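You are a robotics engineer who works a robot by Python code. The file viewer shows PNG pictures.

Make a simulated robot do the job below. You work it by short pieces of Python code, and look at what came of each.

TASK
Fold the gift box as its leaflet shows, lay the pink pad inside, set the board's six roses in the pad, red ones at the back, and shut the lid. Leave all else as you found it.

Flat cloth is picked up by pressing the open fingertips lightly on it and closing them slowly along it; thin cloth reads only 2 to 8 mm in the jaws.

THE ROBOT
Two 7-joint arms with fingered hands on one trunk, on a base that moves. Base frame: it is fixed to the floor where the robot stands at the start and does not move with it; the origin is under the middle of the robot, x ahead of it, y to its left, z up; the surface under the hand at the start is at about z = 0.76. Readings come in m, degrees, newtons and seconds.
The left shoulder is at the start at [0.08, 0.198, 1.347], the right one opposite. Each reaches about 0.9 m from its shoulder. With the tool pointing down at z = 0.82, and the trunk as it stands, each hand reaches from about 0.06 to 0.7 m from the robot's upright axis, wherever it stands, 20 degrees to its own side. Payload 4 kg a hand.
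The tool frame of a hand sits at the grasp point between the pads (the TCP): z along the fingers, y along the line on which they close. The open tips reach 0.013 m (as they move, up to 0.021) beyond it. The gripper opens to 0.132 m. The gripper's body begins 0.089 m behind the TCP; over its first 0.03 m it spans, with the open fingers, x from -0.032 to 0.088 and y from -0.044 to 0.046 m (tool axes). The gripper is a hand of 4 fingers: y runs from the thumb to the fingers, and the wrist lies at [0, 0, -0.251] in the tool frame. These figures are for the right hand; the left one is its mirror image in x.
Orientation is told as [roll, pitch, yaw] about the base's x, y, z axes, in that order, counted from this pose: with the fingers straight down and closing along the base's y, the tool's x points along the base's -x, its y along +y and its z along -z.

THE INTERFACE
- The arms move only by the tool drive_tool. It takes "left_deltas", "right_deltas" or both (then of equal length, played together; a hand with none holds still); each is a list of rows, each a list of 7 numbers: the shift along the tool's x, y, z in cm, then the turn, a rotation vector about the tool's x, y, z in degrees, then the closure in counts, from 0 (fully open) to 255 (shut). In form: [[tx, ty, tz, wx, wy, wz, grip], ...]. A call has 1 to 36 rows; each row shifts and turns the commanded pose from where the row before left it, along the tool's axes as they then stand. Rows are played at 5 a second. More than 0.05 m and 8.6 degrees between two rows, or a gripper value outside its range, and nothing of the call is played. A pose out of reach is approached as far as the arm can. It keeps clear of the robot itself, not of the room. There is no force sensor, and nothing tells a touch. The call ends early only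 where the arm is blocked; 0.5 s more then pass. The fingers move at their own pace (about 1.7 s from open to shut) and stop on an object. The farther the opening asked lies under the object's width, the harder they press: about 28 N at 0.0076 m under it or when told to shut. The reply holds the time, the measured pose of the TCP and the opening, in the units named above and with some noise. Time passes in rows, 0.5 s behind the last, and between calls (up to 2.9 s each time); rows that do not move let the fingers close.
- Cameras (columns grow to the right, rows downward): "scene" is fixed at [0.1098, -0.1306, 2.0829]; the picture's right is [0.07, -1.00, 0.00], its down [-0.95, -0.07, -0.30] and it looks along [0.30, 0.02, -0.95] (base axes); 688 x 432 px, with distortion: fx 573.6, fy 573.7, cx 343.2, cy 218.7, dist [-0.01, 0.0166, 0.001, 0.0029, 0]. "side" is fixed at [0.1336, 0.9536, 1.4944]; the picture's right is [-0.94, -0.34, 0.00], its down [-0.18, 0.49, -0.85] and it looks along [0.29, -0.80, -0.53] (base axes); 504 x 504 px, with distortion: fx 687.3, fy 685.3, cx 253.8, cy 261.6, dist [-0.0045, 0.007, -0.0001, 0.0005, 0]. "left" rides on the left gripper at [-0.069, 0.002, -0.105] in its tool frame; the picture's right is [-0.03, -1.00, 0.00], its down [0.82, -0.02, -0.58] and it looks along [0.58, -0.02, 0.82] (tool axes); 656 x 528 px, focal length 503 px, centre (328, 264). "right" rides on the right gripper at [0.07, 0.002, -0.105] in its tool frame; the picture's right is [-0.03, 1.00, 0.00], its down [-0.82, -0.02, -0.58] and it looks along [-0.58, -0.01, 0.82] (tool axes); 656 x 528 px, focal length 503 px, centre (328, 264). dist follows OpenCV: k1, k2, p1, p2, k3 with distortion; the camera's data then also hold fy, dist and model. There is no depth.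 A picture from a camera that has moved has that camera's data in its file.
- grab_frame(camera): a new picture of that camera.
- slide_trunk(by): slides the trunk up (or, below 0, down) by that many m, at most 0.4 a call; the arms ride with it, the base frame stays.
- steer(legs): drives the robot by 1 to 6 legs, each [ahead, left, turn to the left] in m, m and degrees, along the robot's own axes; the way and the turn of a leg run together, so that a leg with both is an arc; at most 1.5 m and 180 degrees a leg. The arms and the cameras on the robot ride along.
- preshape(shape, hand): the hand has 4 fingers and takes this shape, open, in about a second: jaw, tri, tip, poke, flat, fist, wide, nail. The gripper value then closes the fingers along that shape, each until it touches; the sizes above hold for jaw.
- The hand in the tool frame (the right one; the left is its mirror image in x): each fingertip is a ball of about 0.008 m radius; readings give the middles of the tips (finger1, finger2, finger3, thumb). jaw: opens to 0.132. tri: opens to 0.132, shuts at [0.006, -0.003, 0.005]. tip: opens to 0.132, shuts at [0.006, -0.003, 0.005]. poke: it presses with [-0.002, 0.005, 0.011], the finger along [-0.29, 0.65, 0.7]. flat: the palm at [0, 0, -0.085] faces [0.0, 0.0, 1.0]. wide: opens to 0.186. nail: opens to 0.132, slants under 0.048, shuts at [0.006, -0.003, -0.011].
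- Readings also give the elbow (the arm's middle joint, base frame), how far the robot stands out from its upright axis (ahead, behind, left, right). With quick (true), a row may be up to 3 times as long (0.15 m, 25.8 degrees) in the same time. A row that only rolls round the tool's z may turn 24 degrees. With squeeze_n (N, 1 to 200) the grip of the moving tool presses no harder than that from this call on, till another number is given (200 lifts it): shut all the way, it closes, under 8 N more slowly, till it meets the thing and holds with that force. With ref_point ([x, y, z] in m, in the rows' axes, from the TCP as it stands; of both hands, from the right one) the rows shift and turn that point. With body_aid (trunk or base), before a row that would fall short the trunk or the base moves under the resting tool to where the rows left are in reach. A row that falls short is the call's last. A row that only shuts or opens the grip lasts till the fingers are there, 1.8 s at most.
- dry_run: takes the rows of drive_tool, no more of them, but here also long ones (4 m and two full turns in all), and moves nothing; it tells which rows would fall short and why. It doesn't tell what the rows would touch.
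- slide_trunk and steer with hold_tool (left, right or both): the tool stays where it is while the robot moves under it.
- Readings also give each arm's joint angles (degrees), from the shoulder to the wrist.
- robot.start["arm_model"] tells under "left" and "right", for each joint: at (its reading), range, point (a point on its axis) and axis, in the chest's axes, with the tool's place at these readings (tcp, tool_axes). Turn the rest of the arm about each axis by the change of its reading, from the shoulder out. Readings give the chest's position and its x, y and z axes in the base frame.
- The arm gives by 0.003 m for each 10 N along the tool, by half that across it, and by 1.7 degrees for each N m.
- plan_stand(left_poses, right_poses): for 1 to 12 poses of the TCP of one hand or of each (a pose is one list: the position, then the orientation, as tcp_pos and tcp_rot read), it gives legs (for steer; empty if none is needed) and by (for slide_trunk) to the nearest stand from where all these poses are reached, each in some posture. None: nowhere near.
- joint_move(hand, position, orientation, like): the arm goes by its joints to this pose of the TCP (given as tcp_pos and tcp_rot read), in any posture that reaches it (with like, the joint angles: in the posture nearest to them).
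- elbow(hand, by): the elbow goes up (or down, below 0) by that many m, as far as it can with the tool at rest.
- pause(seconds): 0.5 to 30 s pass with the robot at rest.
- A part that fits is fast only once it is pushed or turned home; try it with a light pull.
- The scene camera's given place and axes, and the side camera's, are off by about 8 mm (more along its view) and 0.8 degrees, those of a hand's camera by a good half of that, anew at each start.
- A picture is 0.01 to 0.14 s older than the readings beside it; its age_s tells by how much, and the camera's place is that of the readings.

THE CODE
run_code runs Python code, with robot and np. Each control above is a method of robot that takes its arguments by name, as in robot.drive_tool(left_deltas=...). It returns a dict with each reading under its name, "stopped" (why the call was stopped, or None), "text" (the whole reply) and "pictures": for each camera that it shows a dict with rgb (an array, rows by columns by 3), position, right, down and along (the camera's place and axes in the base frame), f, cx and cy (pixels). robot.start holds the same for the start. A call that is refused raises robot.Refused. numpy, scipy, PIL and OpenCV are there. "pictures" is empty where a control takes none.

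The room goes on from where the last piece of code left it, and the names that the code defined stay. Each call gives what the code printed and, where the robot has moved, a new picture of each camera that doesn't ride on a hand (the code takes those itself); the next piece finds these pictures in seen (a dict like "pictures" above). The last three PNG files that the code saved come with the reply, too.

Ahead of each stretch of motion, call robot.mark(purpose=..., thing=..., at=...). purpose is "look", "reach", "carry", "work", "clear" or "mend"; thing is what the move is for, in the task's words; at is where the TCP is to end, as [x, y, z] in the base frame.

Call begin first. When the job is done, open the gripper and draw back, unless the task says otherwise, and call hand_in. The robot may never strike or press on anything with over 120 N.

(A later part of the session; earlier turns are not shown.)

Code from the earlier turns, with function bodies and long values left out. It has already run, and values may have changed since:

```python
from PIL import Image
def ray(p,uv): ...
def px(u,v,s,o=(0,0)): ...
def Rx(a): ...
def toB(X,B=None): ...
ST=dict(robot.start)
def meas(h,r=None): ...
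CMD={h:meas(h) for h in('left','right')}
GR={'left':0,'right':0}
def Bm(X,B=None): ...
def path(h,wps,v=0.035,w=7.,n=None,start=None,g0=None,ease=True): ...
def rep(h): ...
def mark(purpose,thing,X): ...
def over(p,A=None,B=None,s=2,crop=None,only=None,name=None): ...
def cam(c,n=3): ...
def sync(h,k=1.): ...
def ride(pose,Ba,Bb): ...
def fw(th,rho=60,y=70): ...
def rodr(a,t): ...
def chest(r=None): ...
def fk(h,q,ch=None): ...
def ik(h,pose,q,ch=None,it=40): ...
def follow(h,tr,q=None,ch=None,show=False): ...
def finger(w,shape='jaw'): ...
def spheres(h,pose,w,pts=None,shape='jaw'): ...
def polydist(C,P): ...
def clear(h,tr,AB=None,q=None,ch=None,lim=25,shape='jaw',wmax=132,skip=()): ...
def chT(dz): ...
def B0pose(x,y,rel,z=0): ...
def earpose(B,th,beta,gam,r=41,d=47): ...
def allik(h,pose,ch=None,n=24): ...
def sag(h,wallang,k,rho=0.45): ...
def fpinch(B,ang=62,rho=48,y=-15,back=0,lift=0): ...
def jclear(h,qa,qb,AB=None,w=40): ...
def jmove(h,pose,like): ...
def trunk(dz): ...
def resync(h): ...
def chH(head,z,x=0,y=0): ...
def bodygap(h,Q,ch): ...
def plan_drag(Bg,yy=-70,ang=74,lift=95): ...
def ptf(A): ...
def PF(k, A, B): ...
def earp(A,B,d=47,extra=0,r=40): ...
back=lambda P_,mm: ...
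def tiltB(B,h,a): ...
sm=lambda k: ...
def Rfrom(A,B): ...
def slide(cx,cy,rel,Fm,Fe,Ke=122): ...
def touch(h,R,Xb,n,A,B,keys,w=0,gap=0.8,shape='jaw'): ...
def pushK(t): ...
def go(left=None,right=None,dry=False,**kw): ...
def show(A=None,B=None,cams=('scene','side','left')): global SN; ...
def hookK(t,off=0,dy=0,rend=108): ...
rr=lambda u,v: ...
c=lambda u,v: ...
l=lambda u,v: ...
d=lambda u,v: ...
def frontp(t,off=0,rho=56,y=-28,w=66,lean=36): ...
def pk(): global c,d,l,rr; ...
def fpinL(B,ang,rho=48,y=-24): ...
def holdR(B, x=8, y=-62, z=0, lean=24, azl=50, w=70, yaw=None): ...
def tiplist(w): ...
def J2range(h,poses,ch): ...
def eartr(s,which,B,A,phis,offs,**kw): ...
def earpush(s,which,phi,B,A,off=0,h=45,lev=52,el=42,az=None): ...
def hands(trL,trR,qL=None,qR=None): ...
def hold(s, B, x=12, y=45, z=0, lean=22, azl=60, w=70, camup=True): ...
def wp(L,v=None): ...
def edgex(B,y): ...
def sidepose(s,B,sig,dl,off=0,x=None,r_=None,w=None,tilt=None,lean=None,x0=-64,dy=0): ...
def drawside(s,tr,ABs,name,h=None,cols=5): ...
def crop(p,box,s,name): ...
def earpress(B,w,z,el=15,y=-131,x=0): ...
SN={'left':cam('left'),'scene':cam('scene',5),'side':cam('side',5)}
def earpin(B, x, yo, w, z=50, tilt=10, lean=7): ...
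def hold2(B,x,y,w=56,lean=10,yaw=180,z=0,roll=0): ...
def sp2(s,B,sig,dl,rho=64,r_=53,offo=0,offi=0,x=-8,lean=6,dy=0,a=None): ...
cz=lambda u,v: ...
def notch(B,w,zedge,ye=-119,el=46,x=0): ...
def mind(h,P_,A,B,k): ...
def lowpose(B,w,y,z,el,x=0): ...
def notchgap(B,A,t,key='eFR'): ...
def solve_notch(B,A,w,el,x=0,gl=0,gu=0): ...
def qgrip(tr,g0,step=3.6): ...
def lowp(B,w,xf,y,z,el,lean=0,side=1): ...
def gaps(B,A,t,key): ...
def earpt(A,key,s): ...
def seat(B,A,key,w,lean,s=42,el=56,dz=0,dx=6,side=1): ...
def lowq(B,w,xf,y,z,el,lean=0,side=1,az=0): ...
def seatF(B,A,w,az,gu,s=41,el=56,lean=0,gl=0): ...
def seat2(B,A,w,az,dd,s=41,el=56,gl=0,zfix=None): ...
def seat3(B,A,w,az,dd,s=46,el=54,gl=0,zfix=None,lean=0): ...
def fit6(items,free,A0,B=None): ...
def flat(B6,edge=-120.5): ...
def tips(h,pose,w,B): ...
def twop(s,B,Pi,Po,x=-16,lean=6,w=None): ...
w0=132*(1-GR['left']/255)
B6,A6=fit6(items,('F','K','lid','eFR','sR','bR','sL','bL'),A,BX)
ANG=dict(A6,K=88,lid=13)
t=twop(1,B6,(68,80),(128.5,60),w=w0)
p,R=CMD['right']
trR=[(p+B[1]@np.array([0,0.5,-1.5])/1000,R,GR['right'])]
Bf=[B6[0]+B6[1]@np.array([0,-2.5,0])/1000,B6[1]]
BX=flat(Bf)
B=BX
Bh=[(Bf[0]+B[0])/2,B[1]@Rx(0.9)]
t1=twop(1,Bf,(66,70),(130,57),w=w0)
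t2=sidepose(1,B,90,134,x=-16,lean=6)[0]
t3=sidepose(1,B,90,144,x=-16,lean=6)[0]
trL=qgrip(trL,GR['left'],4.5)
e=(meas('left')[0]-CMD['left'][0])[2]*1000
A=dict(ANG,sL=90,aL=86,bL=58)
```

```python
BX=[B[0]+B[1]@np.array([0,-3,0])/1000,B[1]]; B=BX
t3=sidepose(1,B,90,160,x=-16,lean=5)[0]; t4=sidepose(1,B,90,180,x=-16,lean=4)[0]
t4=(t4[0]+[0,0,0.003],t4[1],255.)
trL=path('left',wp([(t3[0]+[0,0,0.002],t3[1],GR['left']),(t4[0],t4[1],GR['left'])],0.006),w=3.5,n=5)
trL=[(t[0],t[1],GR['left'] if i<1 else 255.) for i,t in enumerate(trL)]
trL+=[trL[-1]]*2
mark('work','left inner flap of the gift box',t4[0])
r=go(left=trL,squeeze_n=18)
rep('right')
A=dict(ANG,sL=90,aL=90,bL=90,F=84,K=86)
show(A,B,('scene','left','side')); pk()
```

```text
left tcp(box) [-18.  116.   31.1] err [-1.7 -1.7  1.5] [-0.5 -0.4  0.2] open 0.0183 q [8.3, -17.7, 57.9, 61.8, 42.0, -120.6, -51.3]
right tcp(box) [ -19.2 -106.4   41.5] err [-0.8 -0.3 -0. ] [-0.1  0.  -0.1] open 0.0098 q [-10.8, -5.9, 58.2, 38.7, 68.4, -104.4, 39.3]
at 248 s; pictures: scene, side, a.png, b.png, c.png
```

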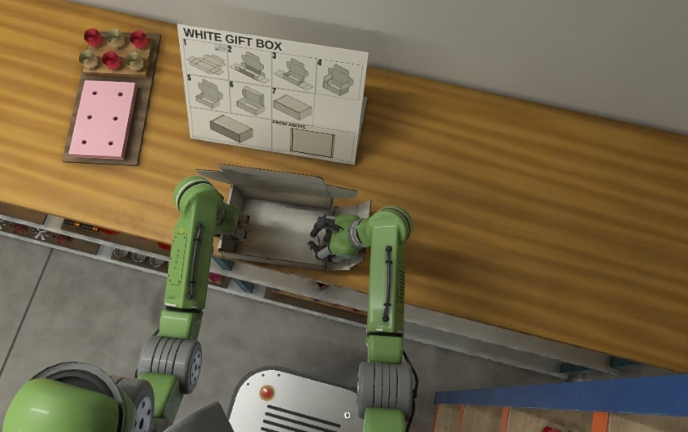

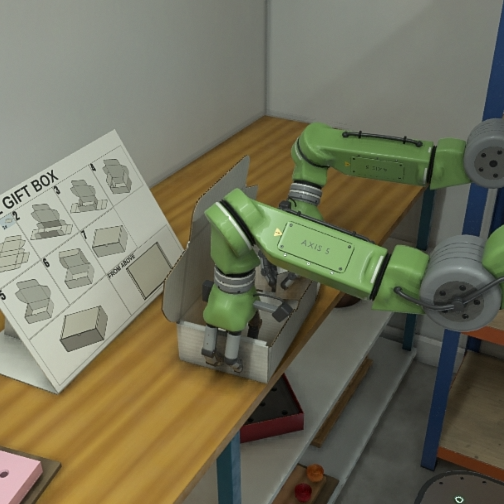

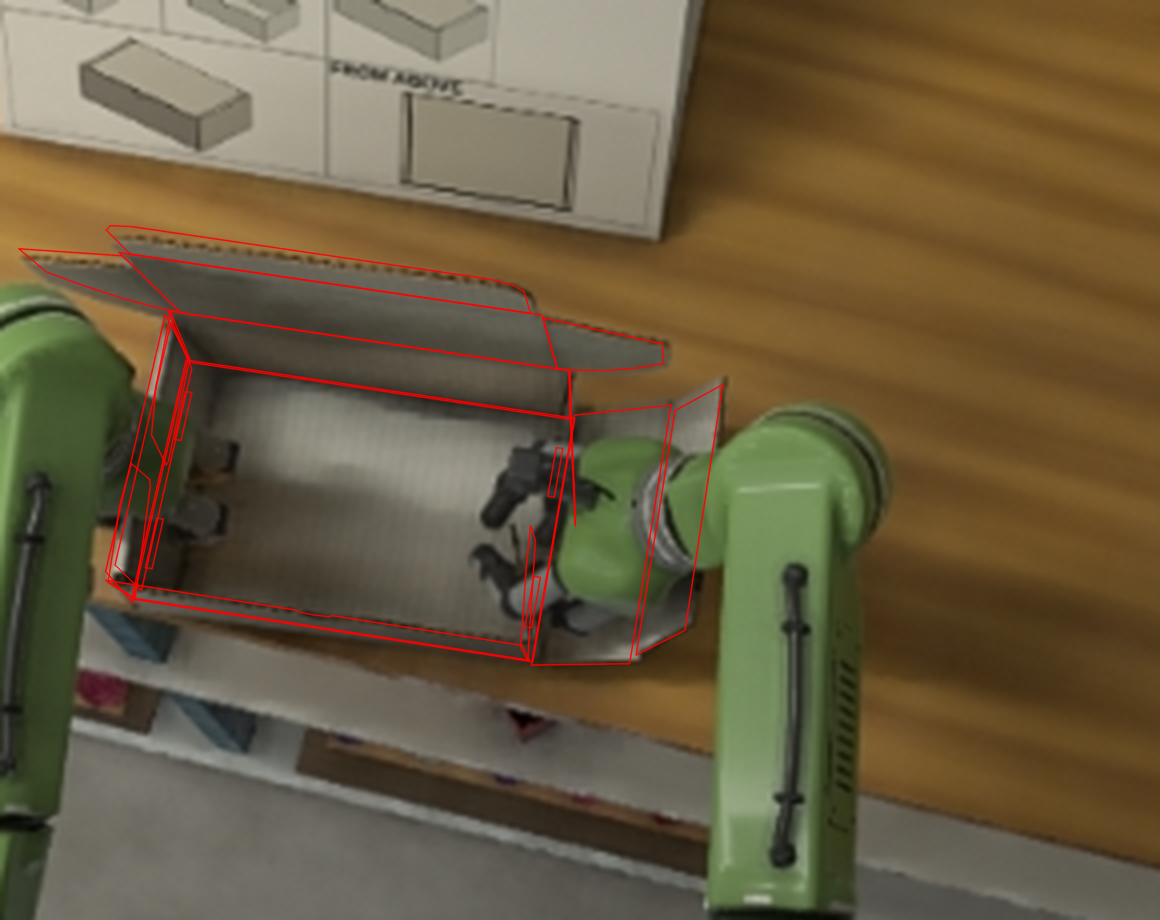

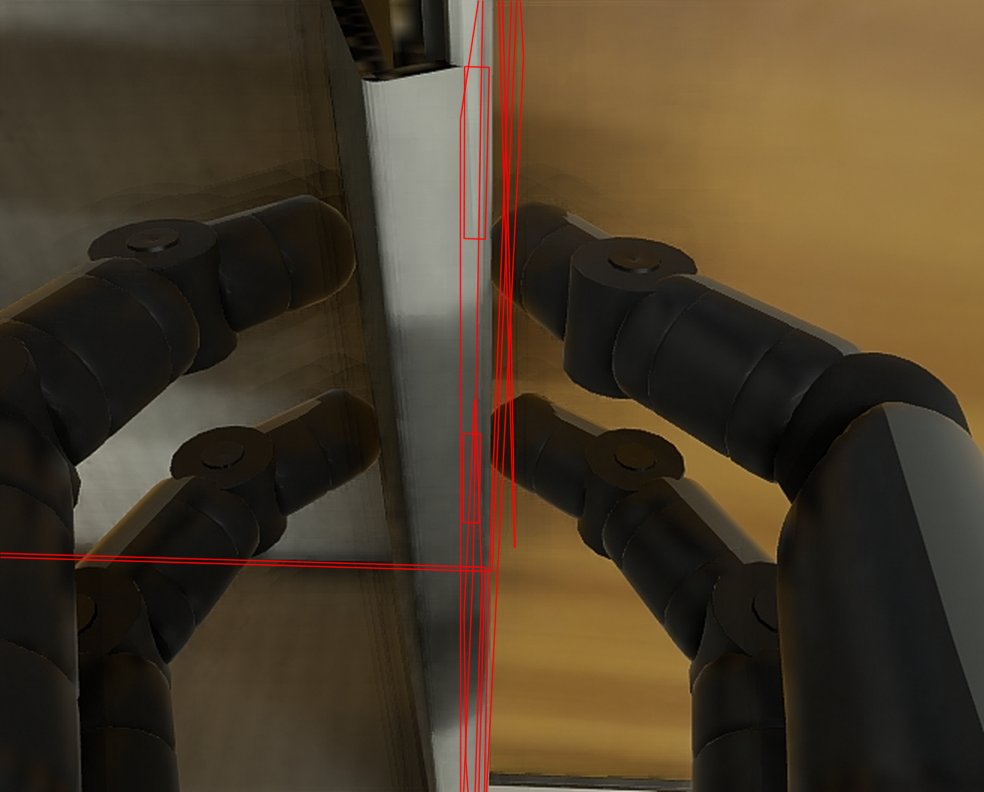

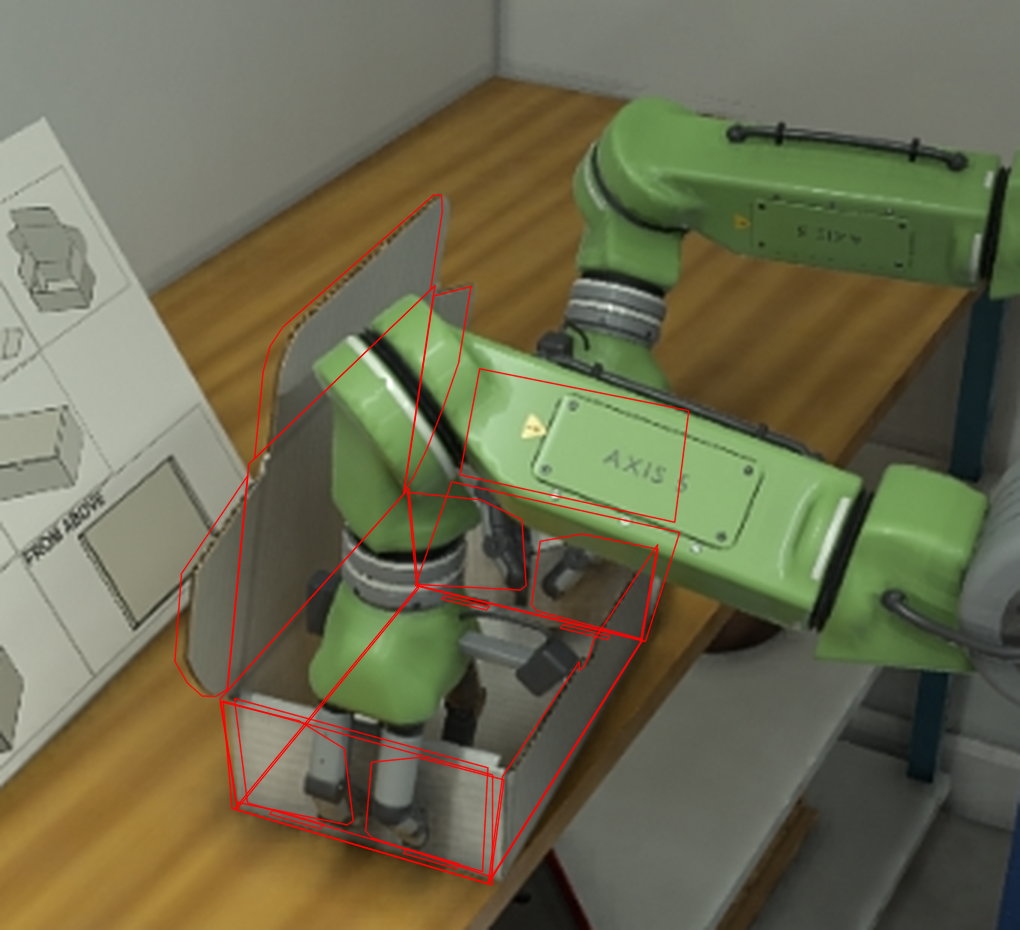

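```python
p=cam('left',4); im=np.clip((p['rgb']/255.)**0.55*255,0,255).astype(np.uint8); Image.fromarray(im).crop((150,0,450,300)).resize((1050,1050),Image.LANCZOS).save('a.png')
s=cam('side',4); crop(s,(160,290,300,400),7,'b.png')
s=cam('scene',4); crop(s,(200,170,280,270),9,'c.png')
print(ST['left_fingertips'],ST['left_opening'])
```

```text
[[-0.0179, 0.0283, 0.0053], [0.0179, 0.0271, 0.0053], [0.0183, -0.011, 0.0061], [-0.0184, -0.0112, 0.0051]] 0.0183
at 248 s; pictures: a.png, b.png, c.png
```

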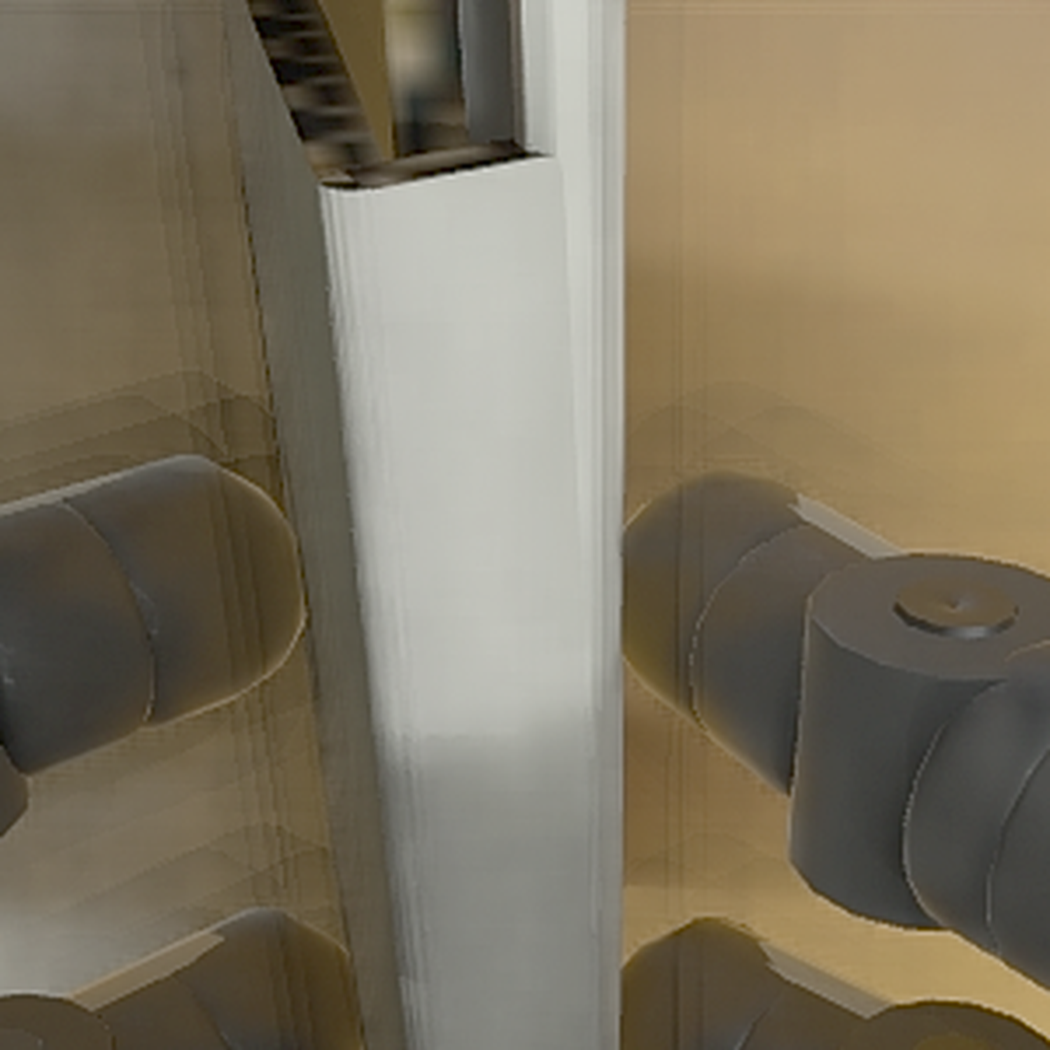

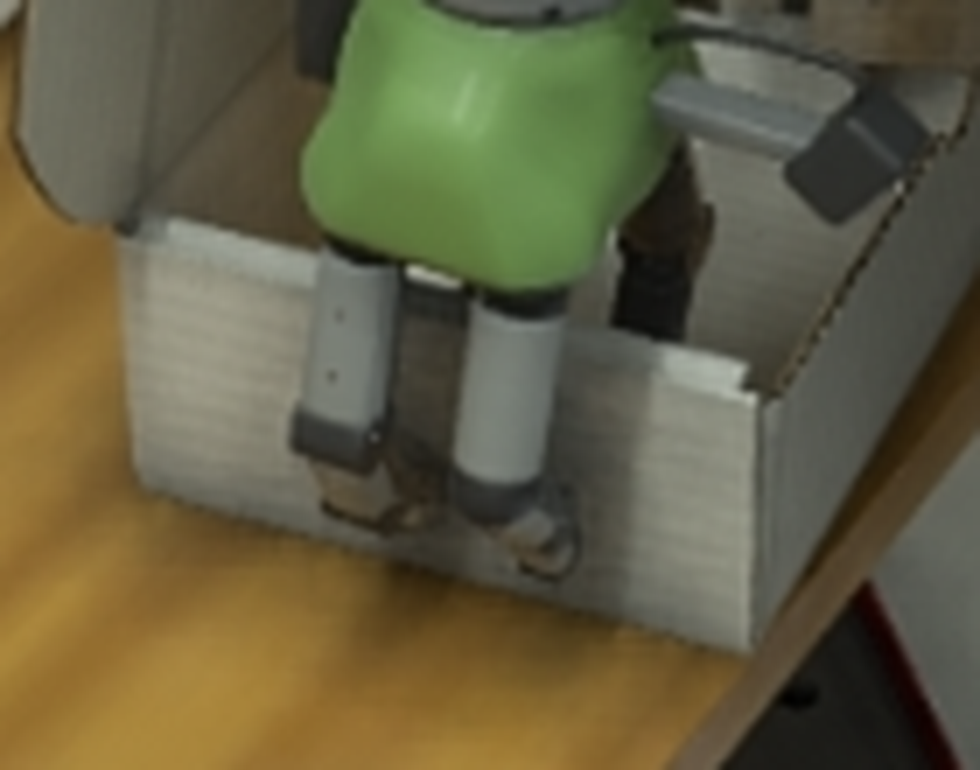

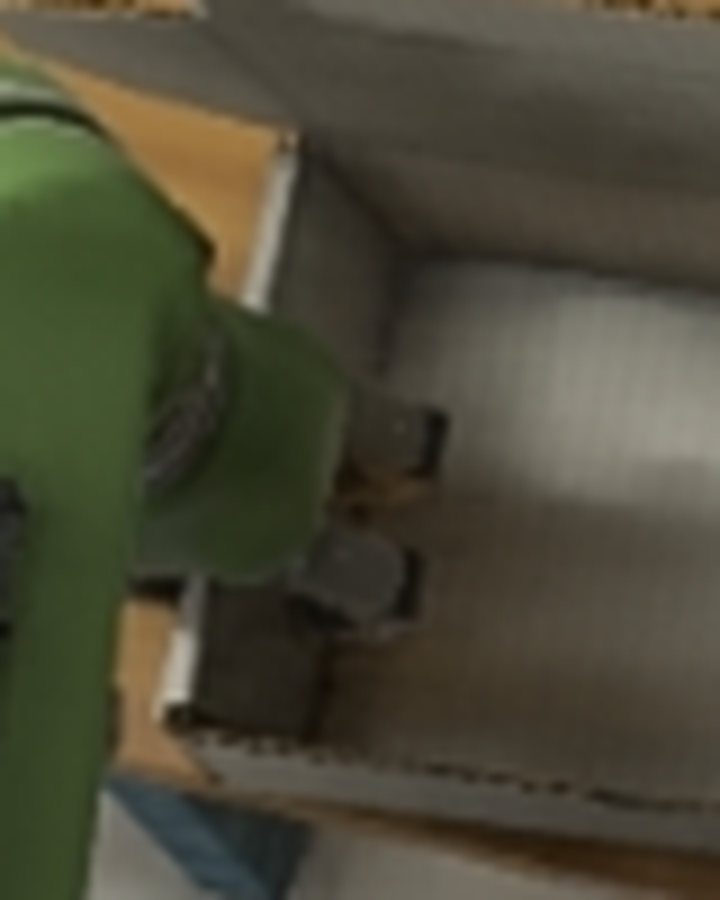

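```python
p,R=CMD['left']
trL=[(p+np.array([0,0,-0.001*(i+1)]),R,255.) for i in range(3)]; trL+=[trL[-1]]*3
r=go(left=trL,squeeze_n=35); print(ST['left_fingertips'])
show(A,B,('scene','left')); pk()
```

```text
left tcp(box) [-16.5 117.3  28.4] err [-0.1 -0.4  1.8] [-0.7 -0.2  0.1] open 0.0119 q [8.4, -17.5, 57.5, 61.7, 41.8, -120.1, -51.7]
[[-0.0182, 0.0181, 0.0025], [0.0184, 0.0171, 0.002], [0.0172, -0.0021, 0.0003], [-0.0183, -0.001, 0.0011]]
at 250 s; pictures: scene, side, a.png, b.png
```

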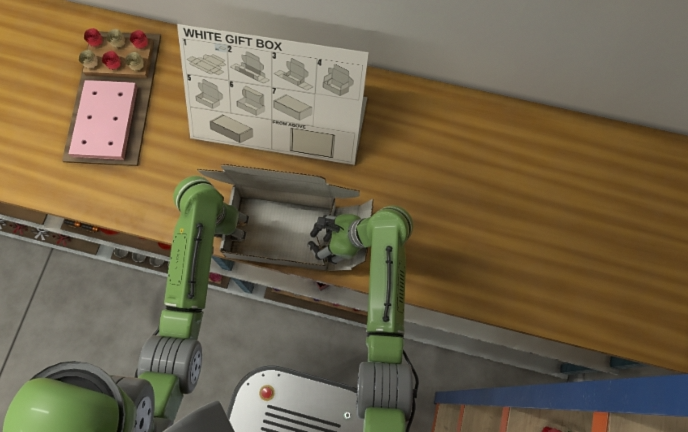

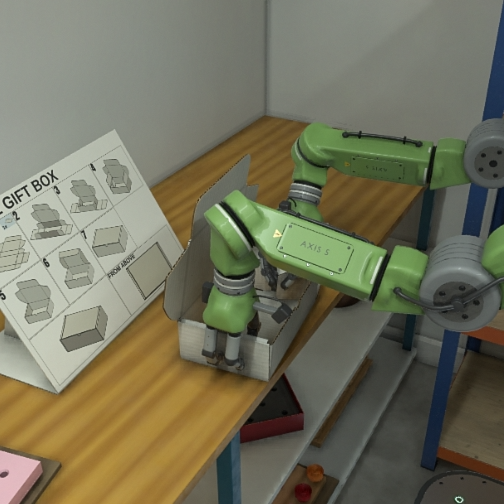

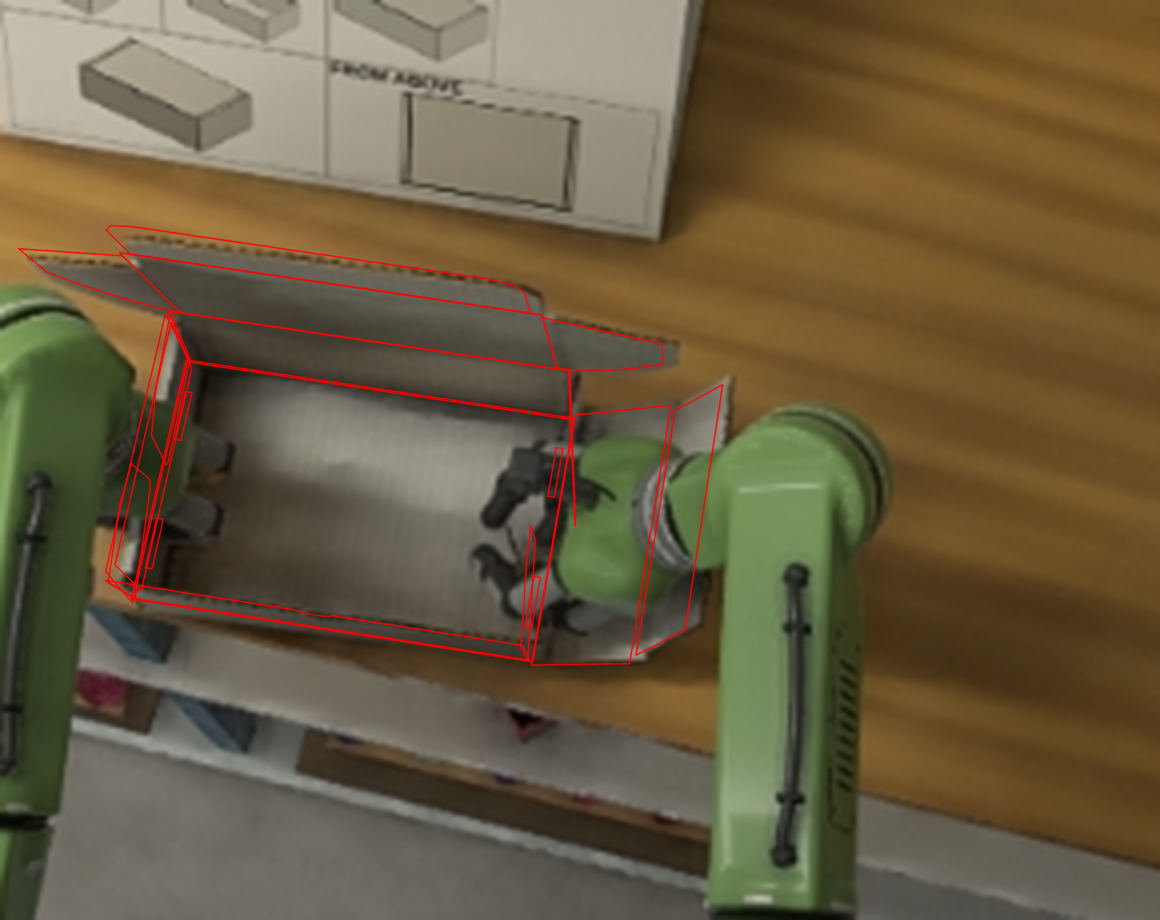

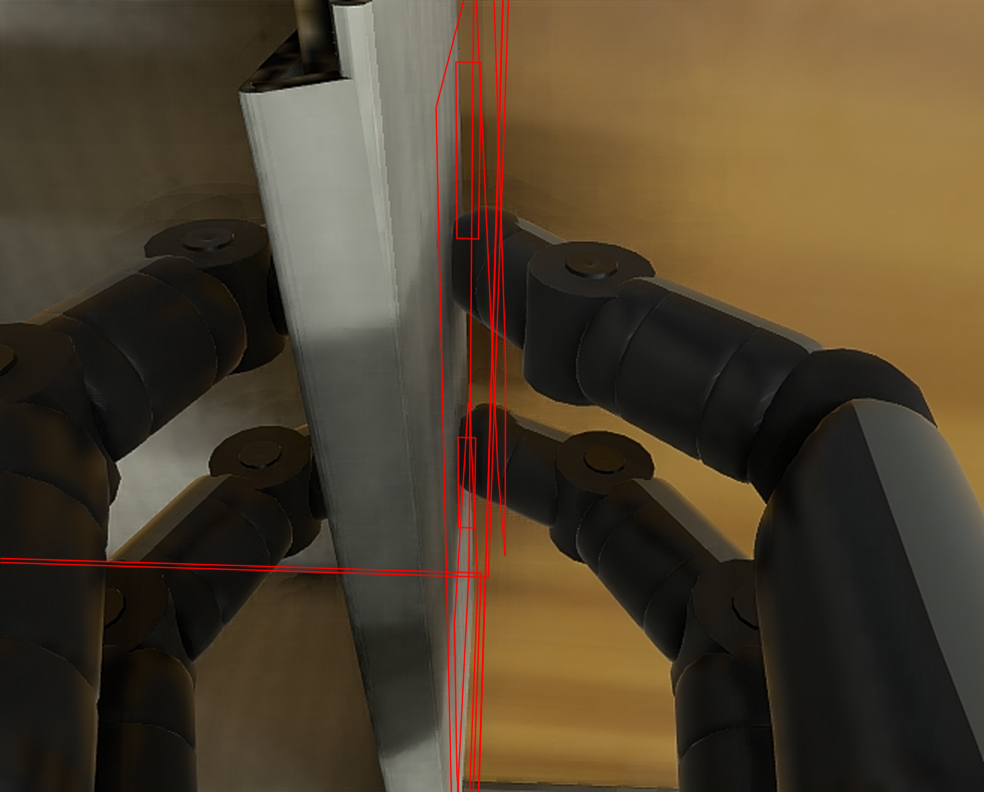

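```python
p,R=CMD['left']
trL=[(p+np.array([0,0,-0.002*(i+1)]),R,255.) for i in range(4)]
r=go(left=trL,squeeze_n=35); print(ST['left_fingertips'])
show(A,B,('scene','left')); pk(); s=cam('side',4); crop(s,(160,290,300,400),7,'c.png')
```

```text
left tcp(box) [-17.  116.3  24.3] err [-0.7 -1.3  5.7] [-0.6 -0.6  0. ] open 0.0121 q [8.4, -17.2, 56.8, 61.6, 41.3, -119.1, -52.3]
[[-0.0182, 0.0166, 0.0029], [0.0184, 0.0171, 0.002], [0.0172, -0.0021, 0.0003], [-0.0191, -0.001, 0.0006]]
at 251 s; pictures: scene, side, a.png, b.png, c.png
```

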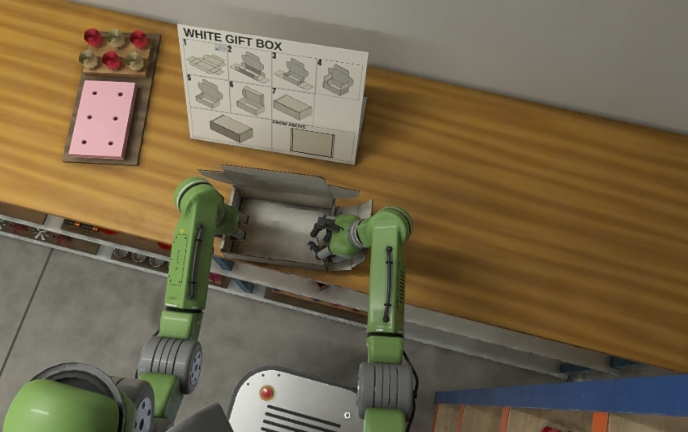

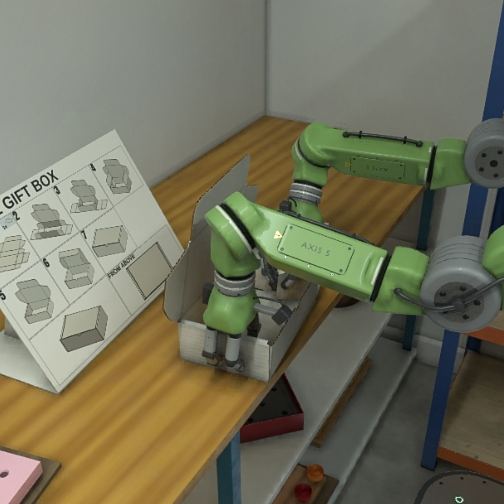

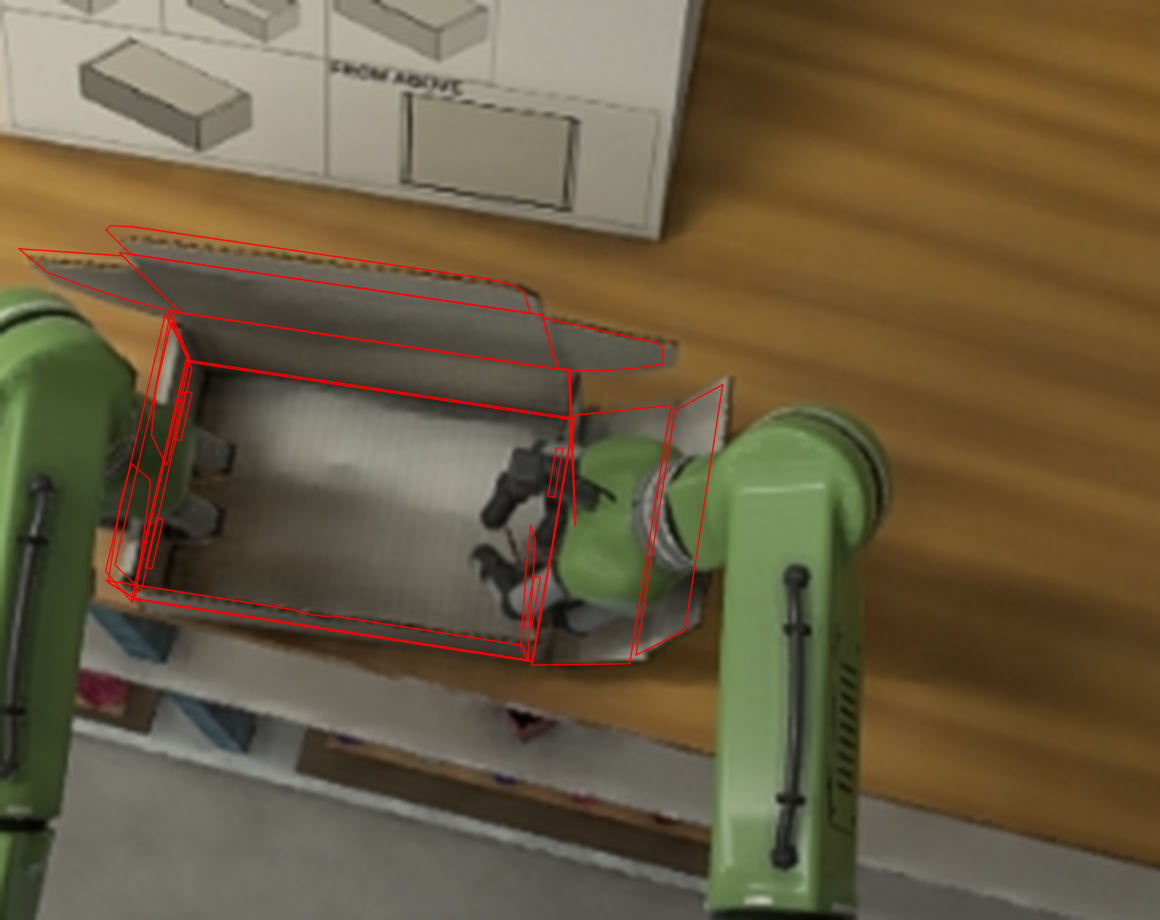

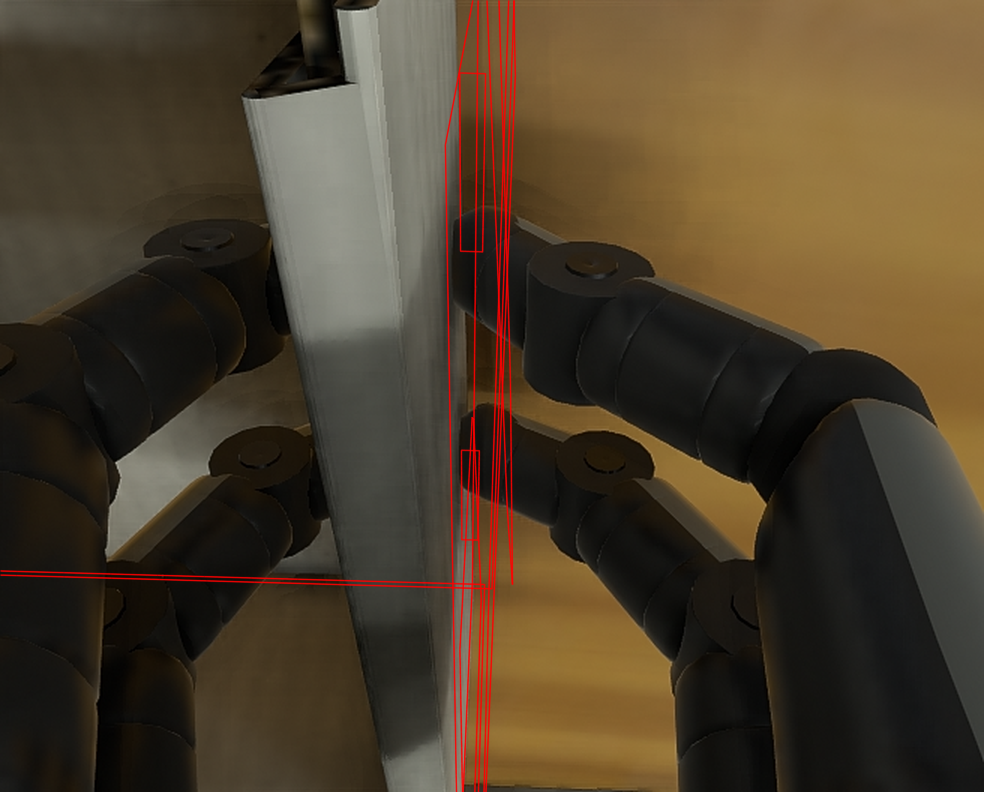

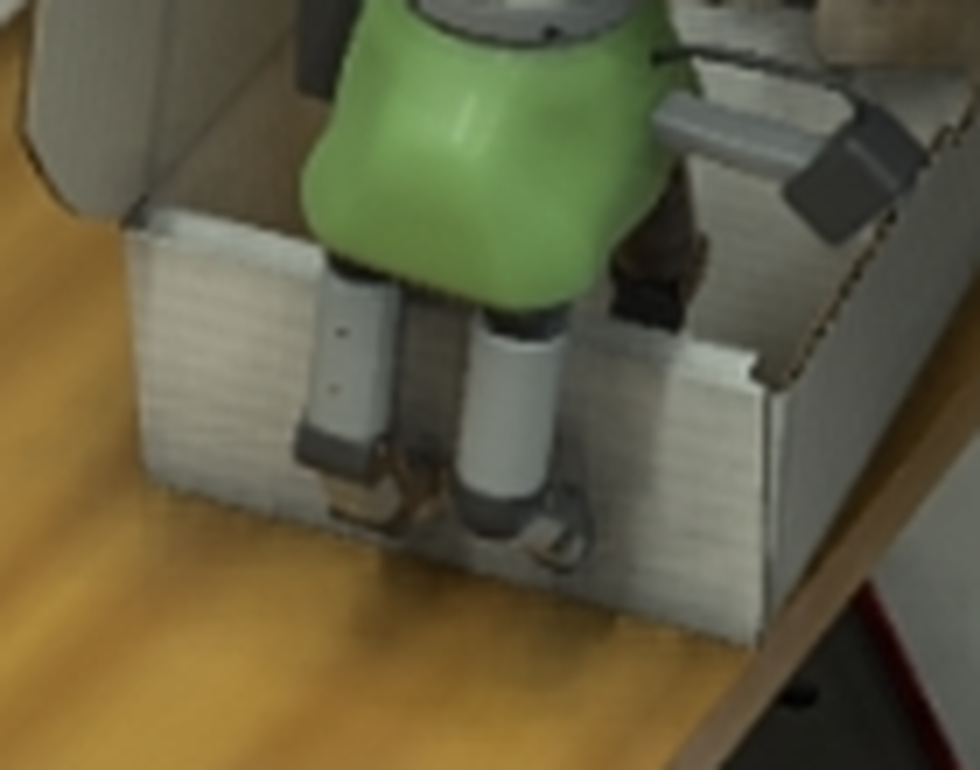

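```python
pc=SN['left']; print('cam in box',Bm(pc['position']))
def onplane(c,uv,ax,val,B):
    o=toB(c['position'],B)*1000; d_=B[1].T@ray(c,uv); return o+d_*(val-o[ax])/d_[ax]
for nm,uv in (('spine inner',(246,98)),('spine outer',(358,84))): print(nm,onplane(pc,px(*uv,1.5),0,-73.5,B).round(1))
for nm,uv in (('wall top in',(337,8)),('wall top out',(378,6))): print(nm,onplane(pc,px(*uv,1.5),0,-78,B).round(1))
for nm,uv in (('wall bottom',(459,100)),('wall bottom',(468,450))): print(nm,onplane(pc,px(*uv,1.5),2,-1.7,B).round(1))
# the long edges: plane through camera -> y as a function of z
for nm,u1,u2 in (('inner edge',(246,98),(385,790)),('outer edge',(383,100),(445,790))):
    for z in (72,75,78): print(nm,z,onplane(pc,px(*u1,1.5),2,z,B).round(1),onplane(pc,px(*u2,1.5),2,z,B).round(1))
im=np.clip((pc['rgb']/255.)**0.5*255,0,255).astype(np.uint8); Image.fromarray(im).crop((130,0,330,130)).resize((1200,780),Image.LANCZOS).save('a.png')
```

```text
cam in box [-92.7 118.8 121.7]
spine inner [-73.5 100.2  65.5]
spine outer [-73.5 107.8  61.6]
wall top in [-78.  106.1  58. ]
wall top out [-78.  109.1  57. ]
wall bottom [-51.2 112.3  -1.7]
wall bottom [ 26.7 114.   -1.7]
inner edge 72 [-75.7 102.3  72. ] [ 28.1 104.3  72. ]
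inner edge 75 [-76.7 103.3  75. ] [ 20.8 105.2  75. ]
inner edge 78 [-77.8 104.3  78. ] [ 13.5 106.1  78. ]
outer edge 72 [-75.9 111.2  72. ] [ 27.5 113.5  72. ]
outer edge 75 [-76.9 111.7  75. ] [ 20.3 113.8  75. ]
outer edge 78 [-77.9 112.2  78. ] [ 13.  114.2  78. ]
at 251 s; pictures: a.png
```

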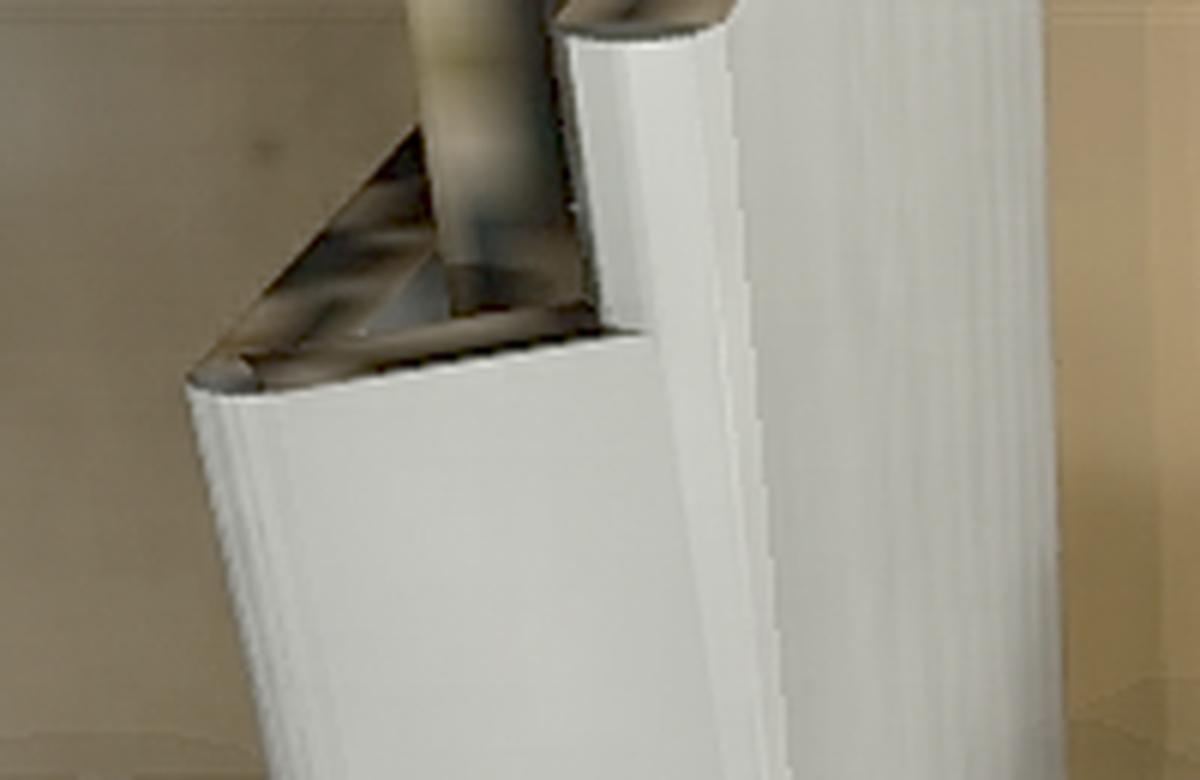

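```python
p,R=CMD['left']
trL=[(p+np.array([0,0,-0.002*(i+1)]),R,255.) for i in range(3)]
r=go(left=trL,squeeze_n=35); print(ST['left_fingertips'])
def spineview(name='a.png',box=(110,0,350,160)):
    global pc
    pc=cam('left',3); im=np.clip((pc['rgb']/255.)**0.5*255,0,255).astype(np.uint8); Image.fromarray(im).crop(box).resize(((box[2]-box[0])*5,(box[3]-box[1])*5),Image.LANCZOS).save(name)
spineview(); s=cam('side',4); crop(s,(160,290,300,400),7,'c.png'); over(cam('right'),A,B,s=1.2,name='b.png');
```

```text
left tcp(box) [-16.7 115.7  24.7] err [-0.3 -2.  12.1] [-0.7 -0.8  0. ] open 0.0124 q [8.6, -16.7, 56.3, 61.3, 41.1, -118.6, -52.8]
[[-0.0179, 0.0179, 0.0019], [0.0184, 0.0171, 0.002], [0.0172, -0.0021, 0.0003], [-0.0191, -0.001, 0.0006]]
at 252 s; pictures: scene, side, a.png, c.png, b.png
```

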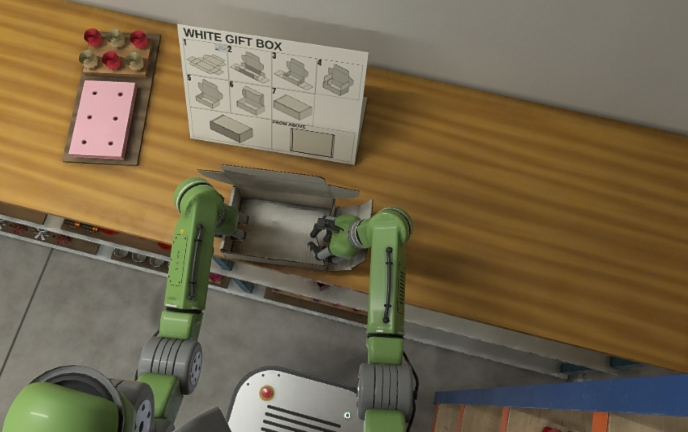

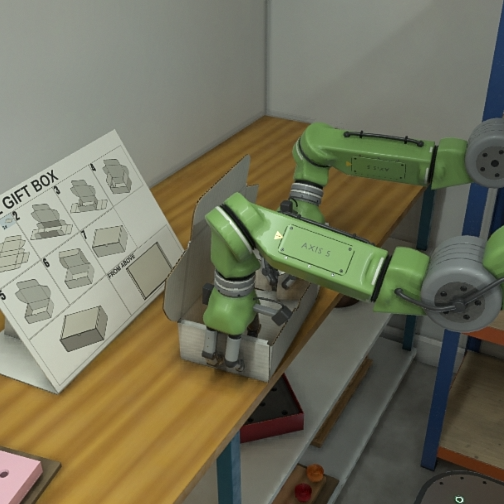

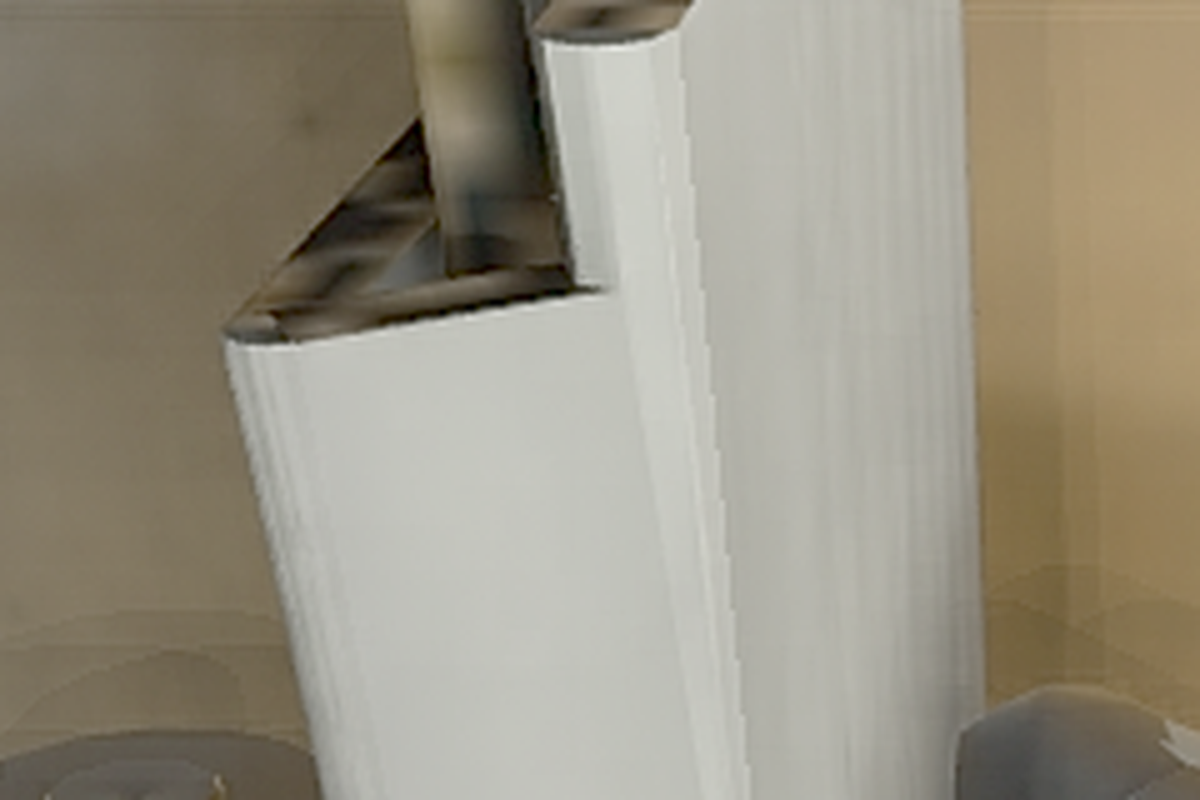

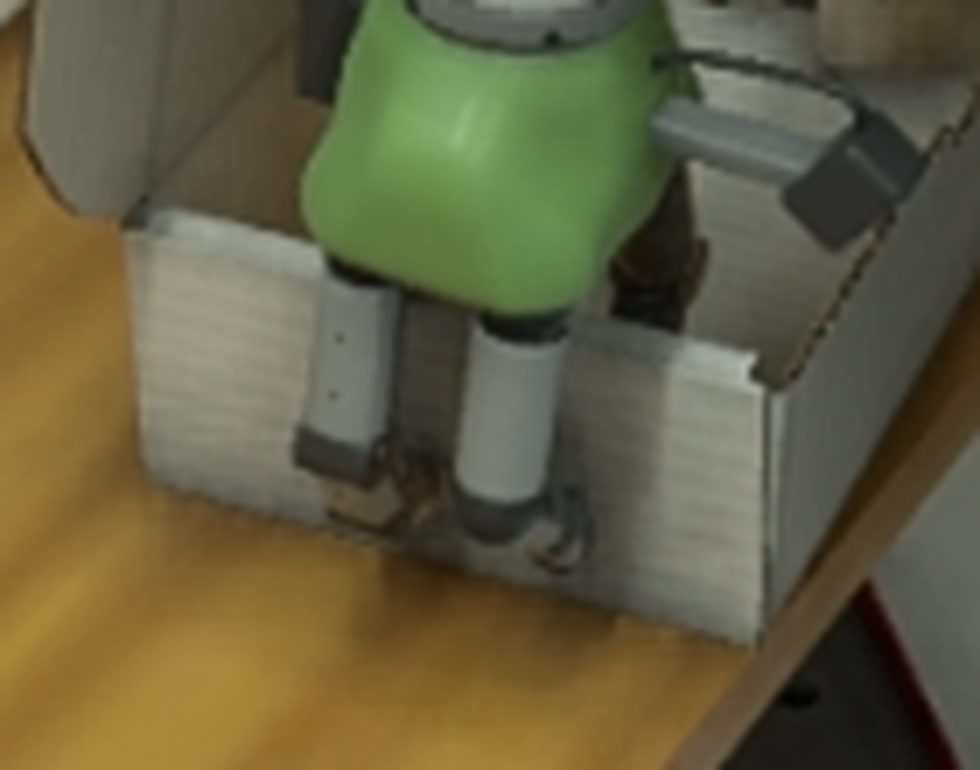

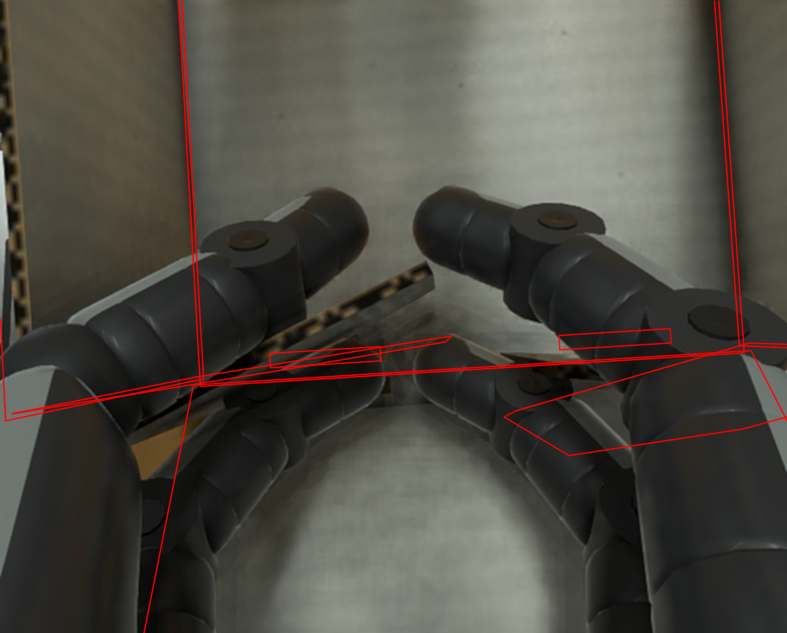

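```python
Bs=[B[0]+B[1]@np.array([-3,-7,0])/1000,B[1]]
A=dict(A,aL=62,bL=120,eFR=120,eKR=82)
show(A,Bs,('scene','side','right')); pk()
```

```text
at 252 s; pictures: a.png, b.png, c.png
```

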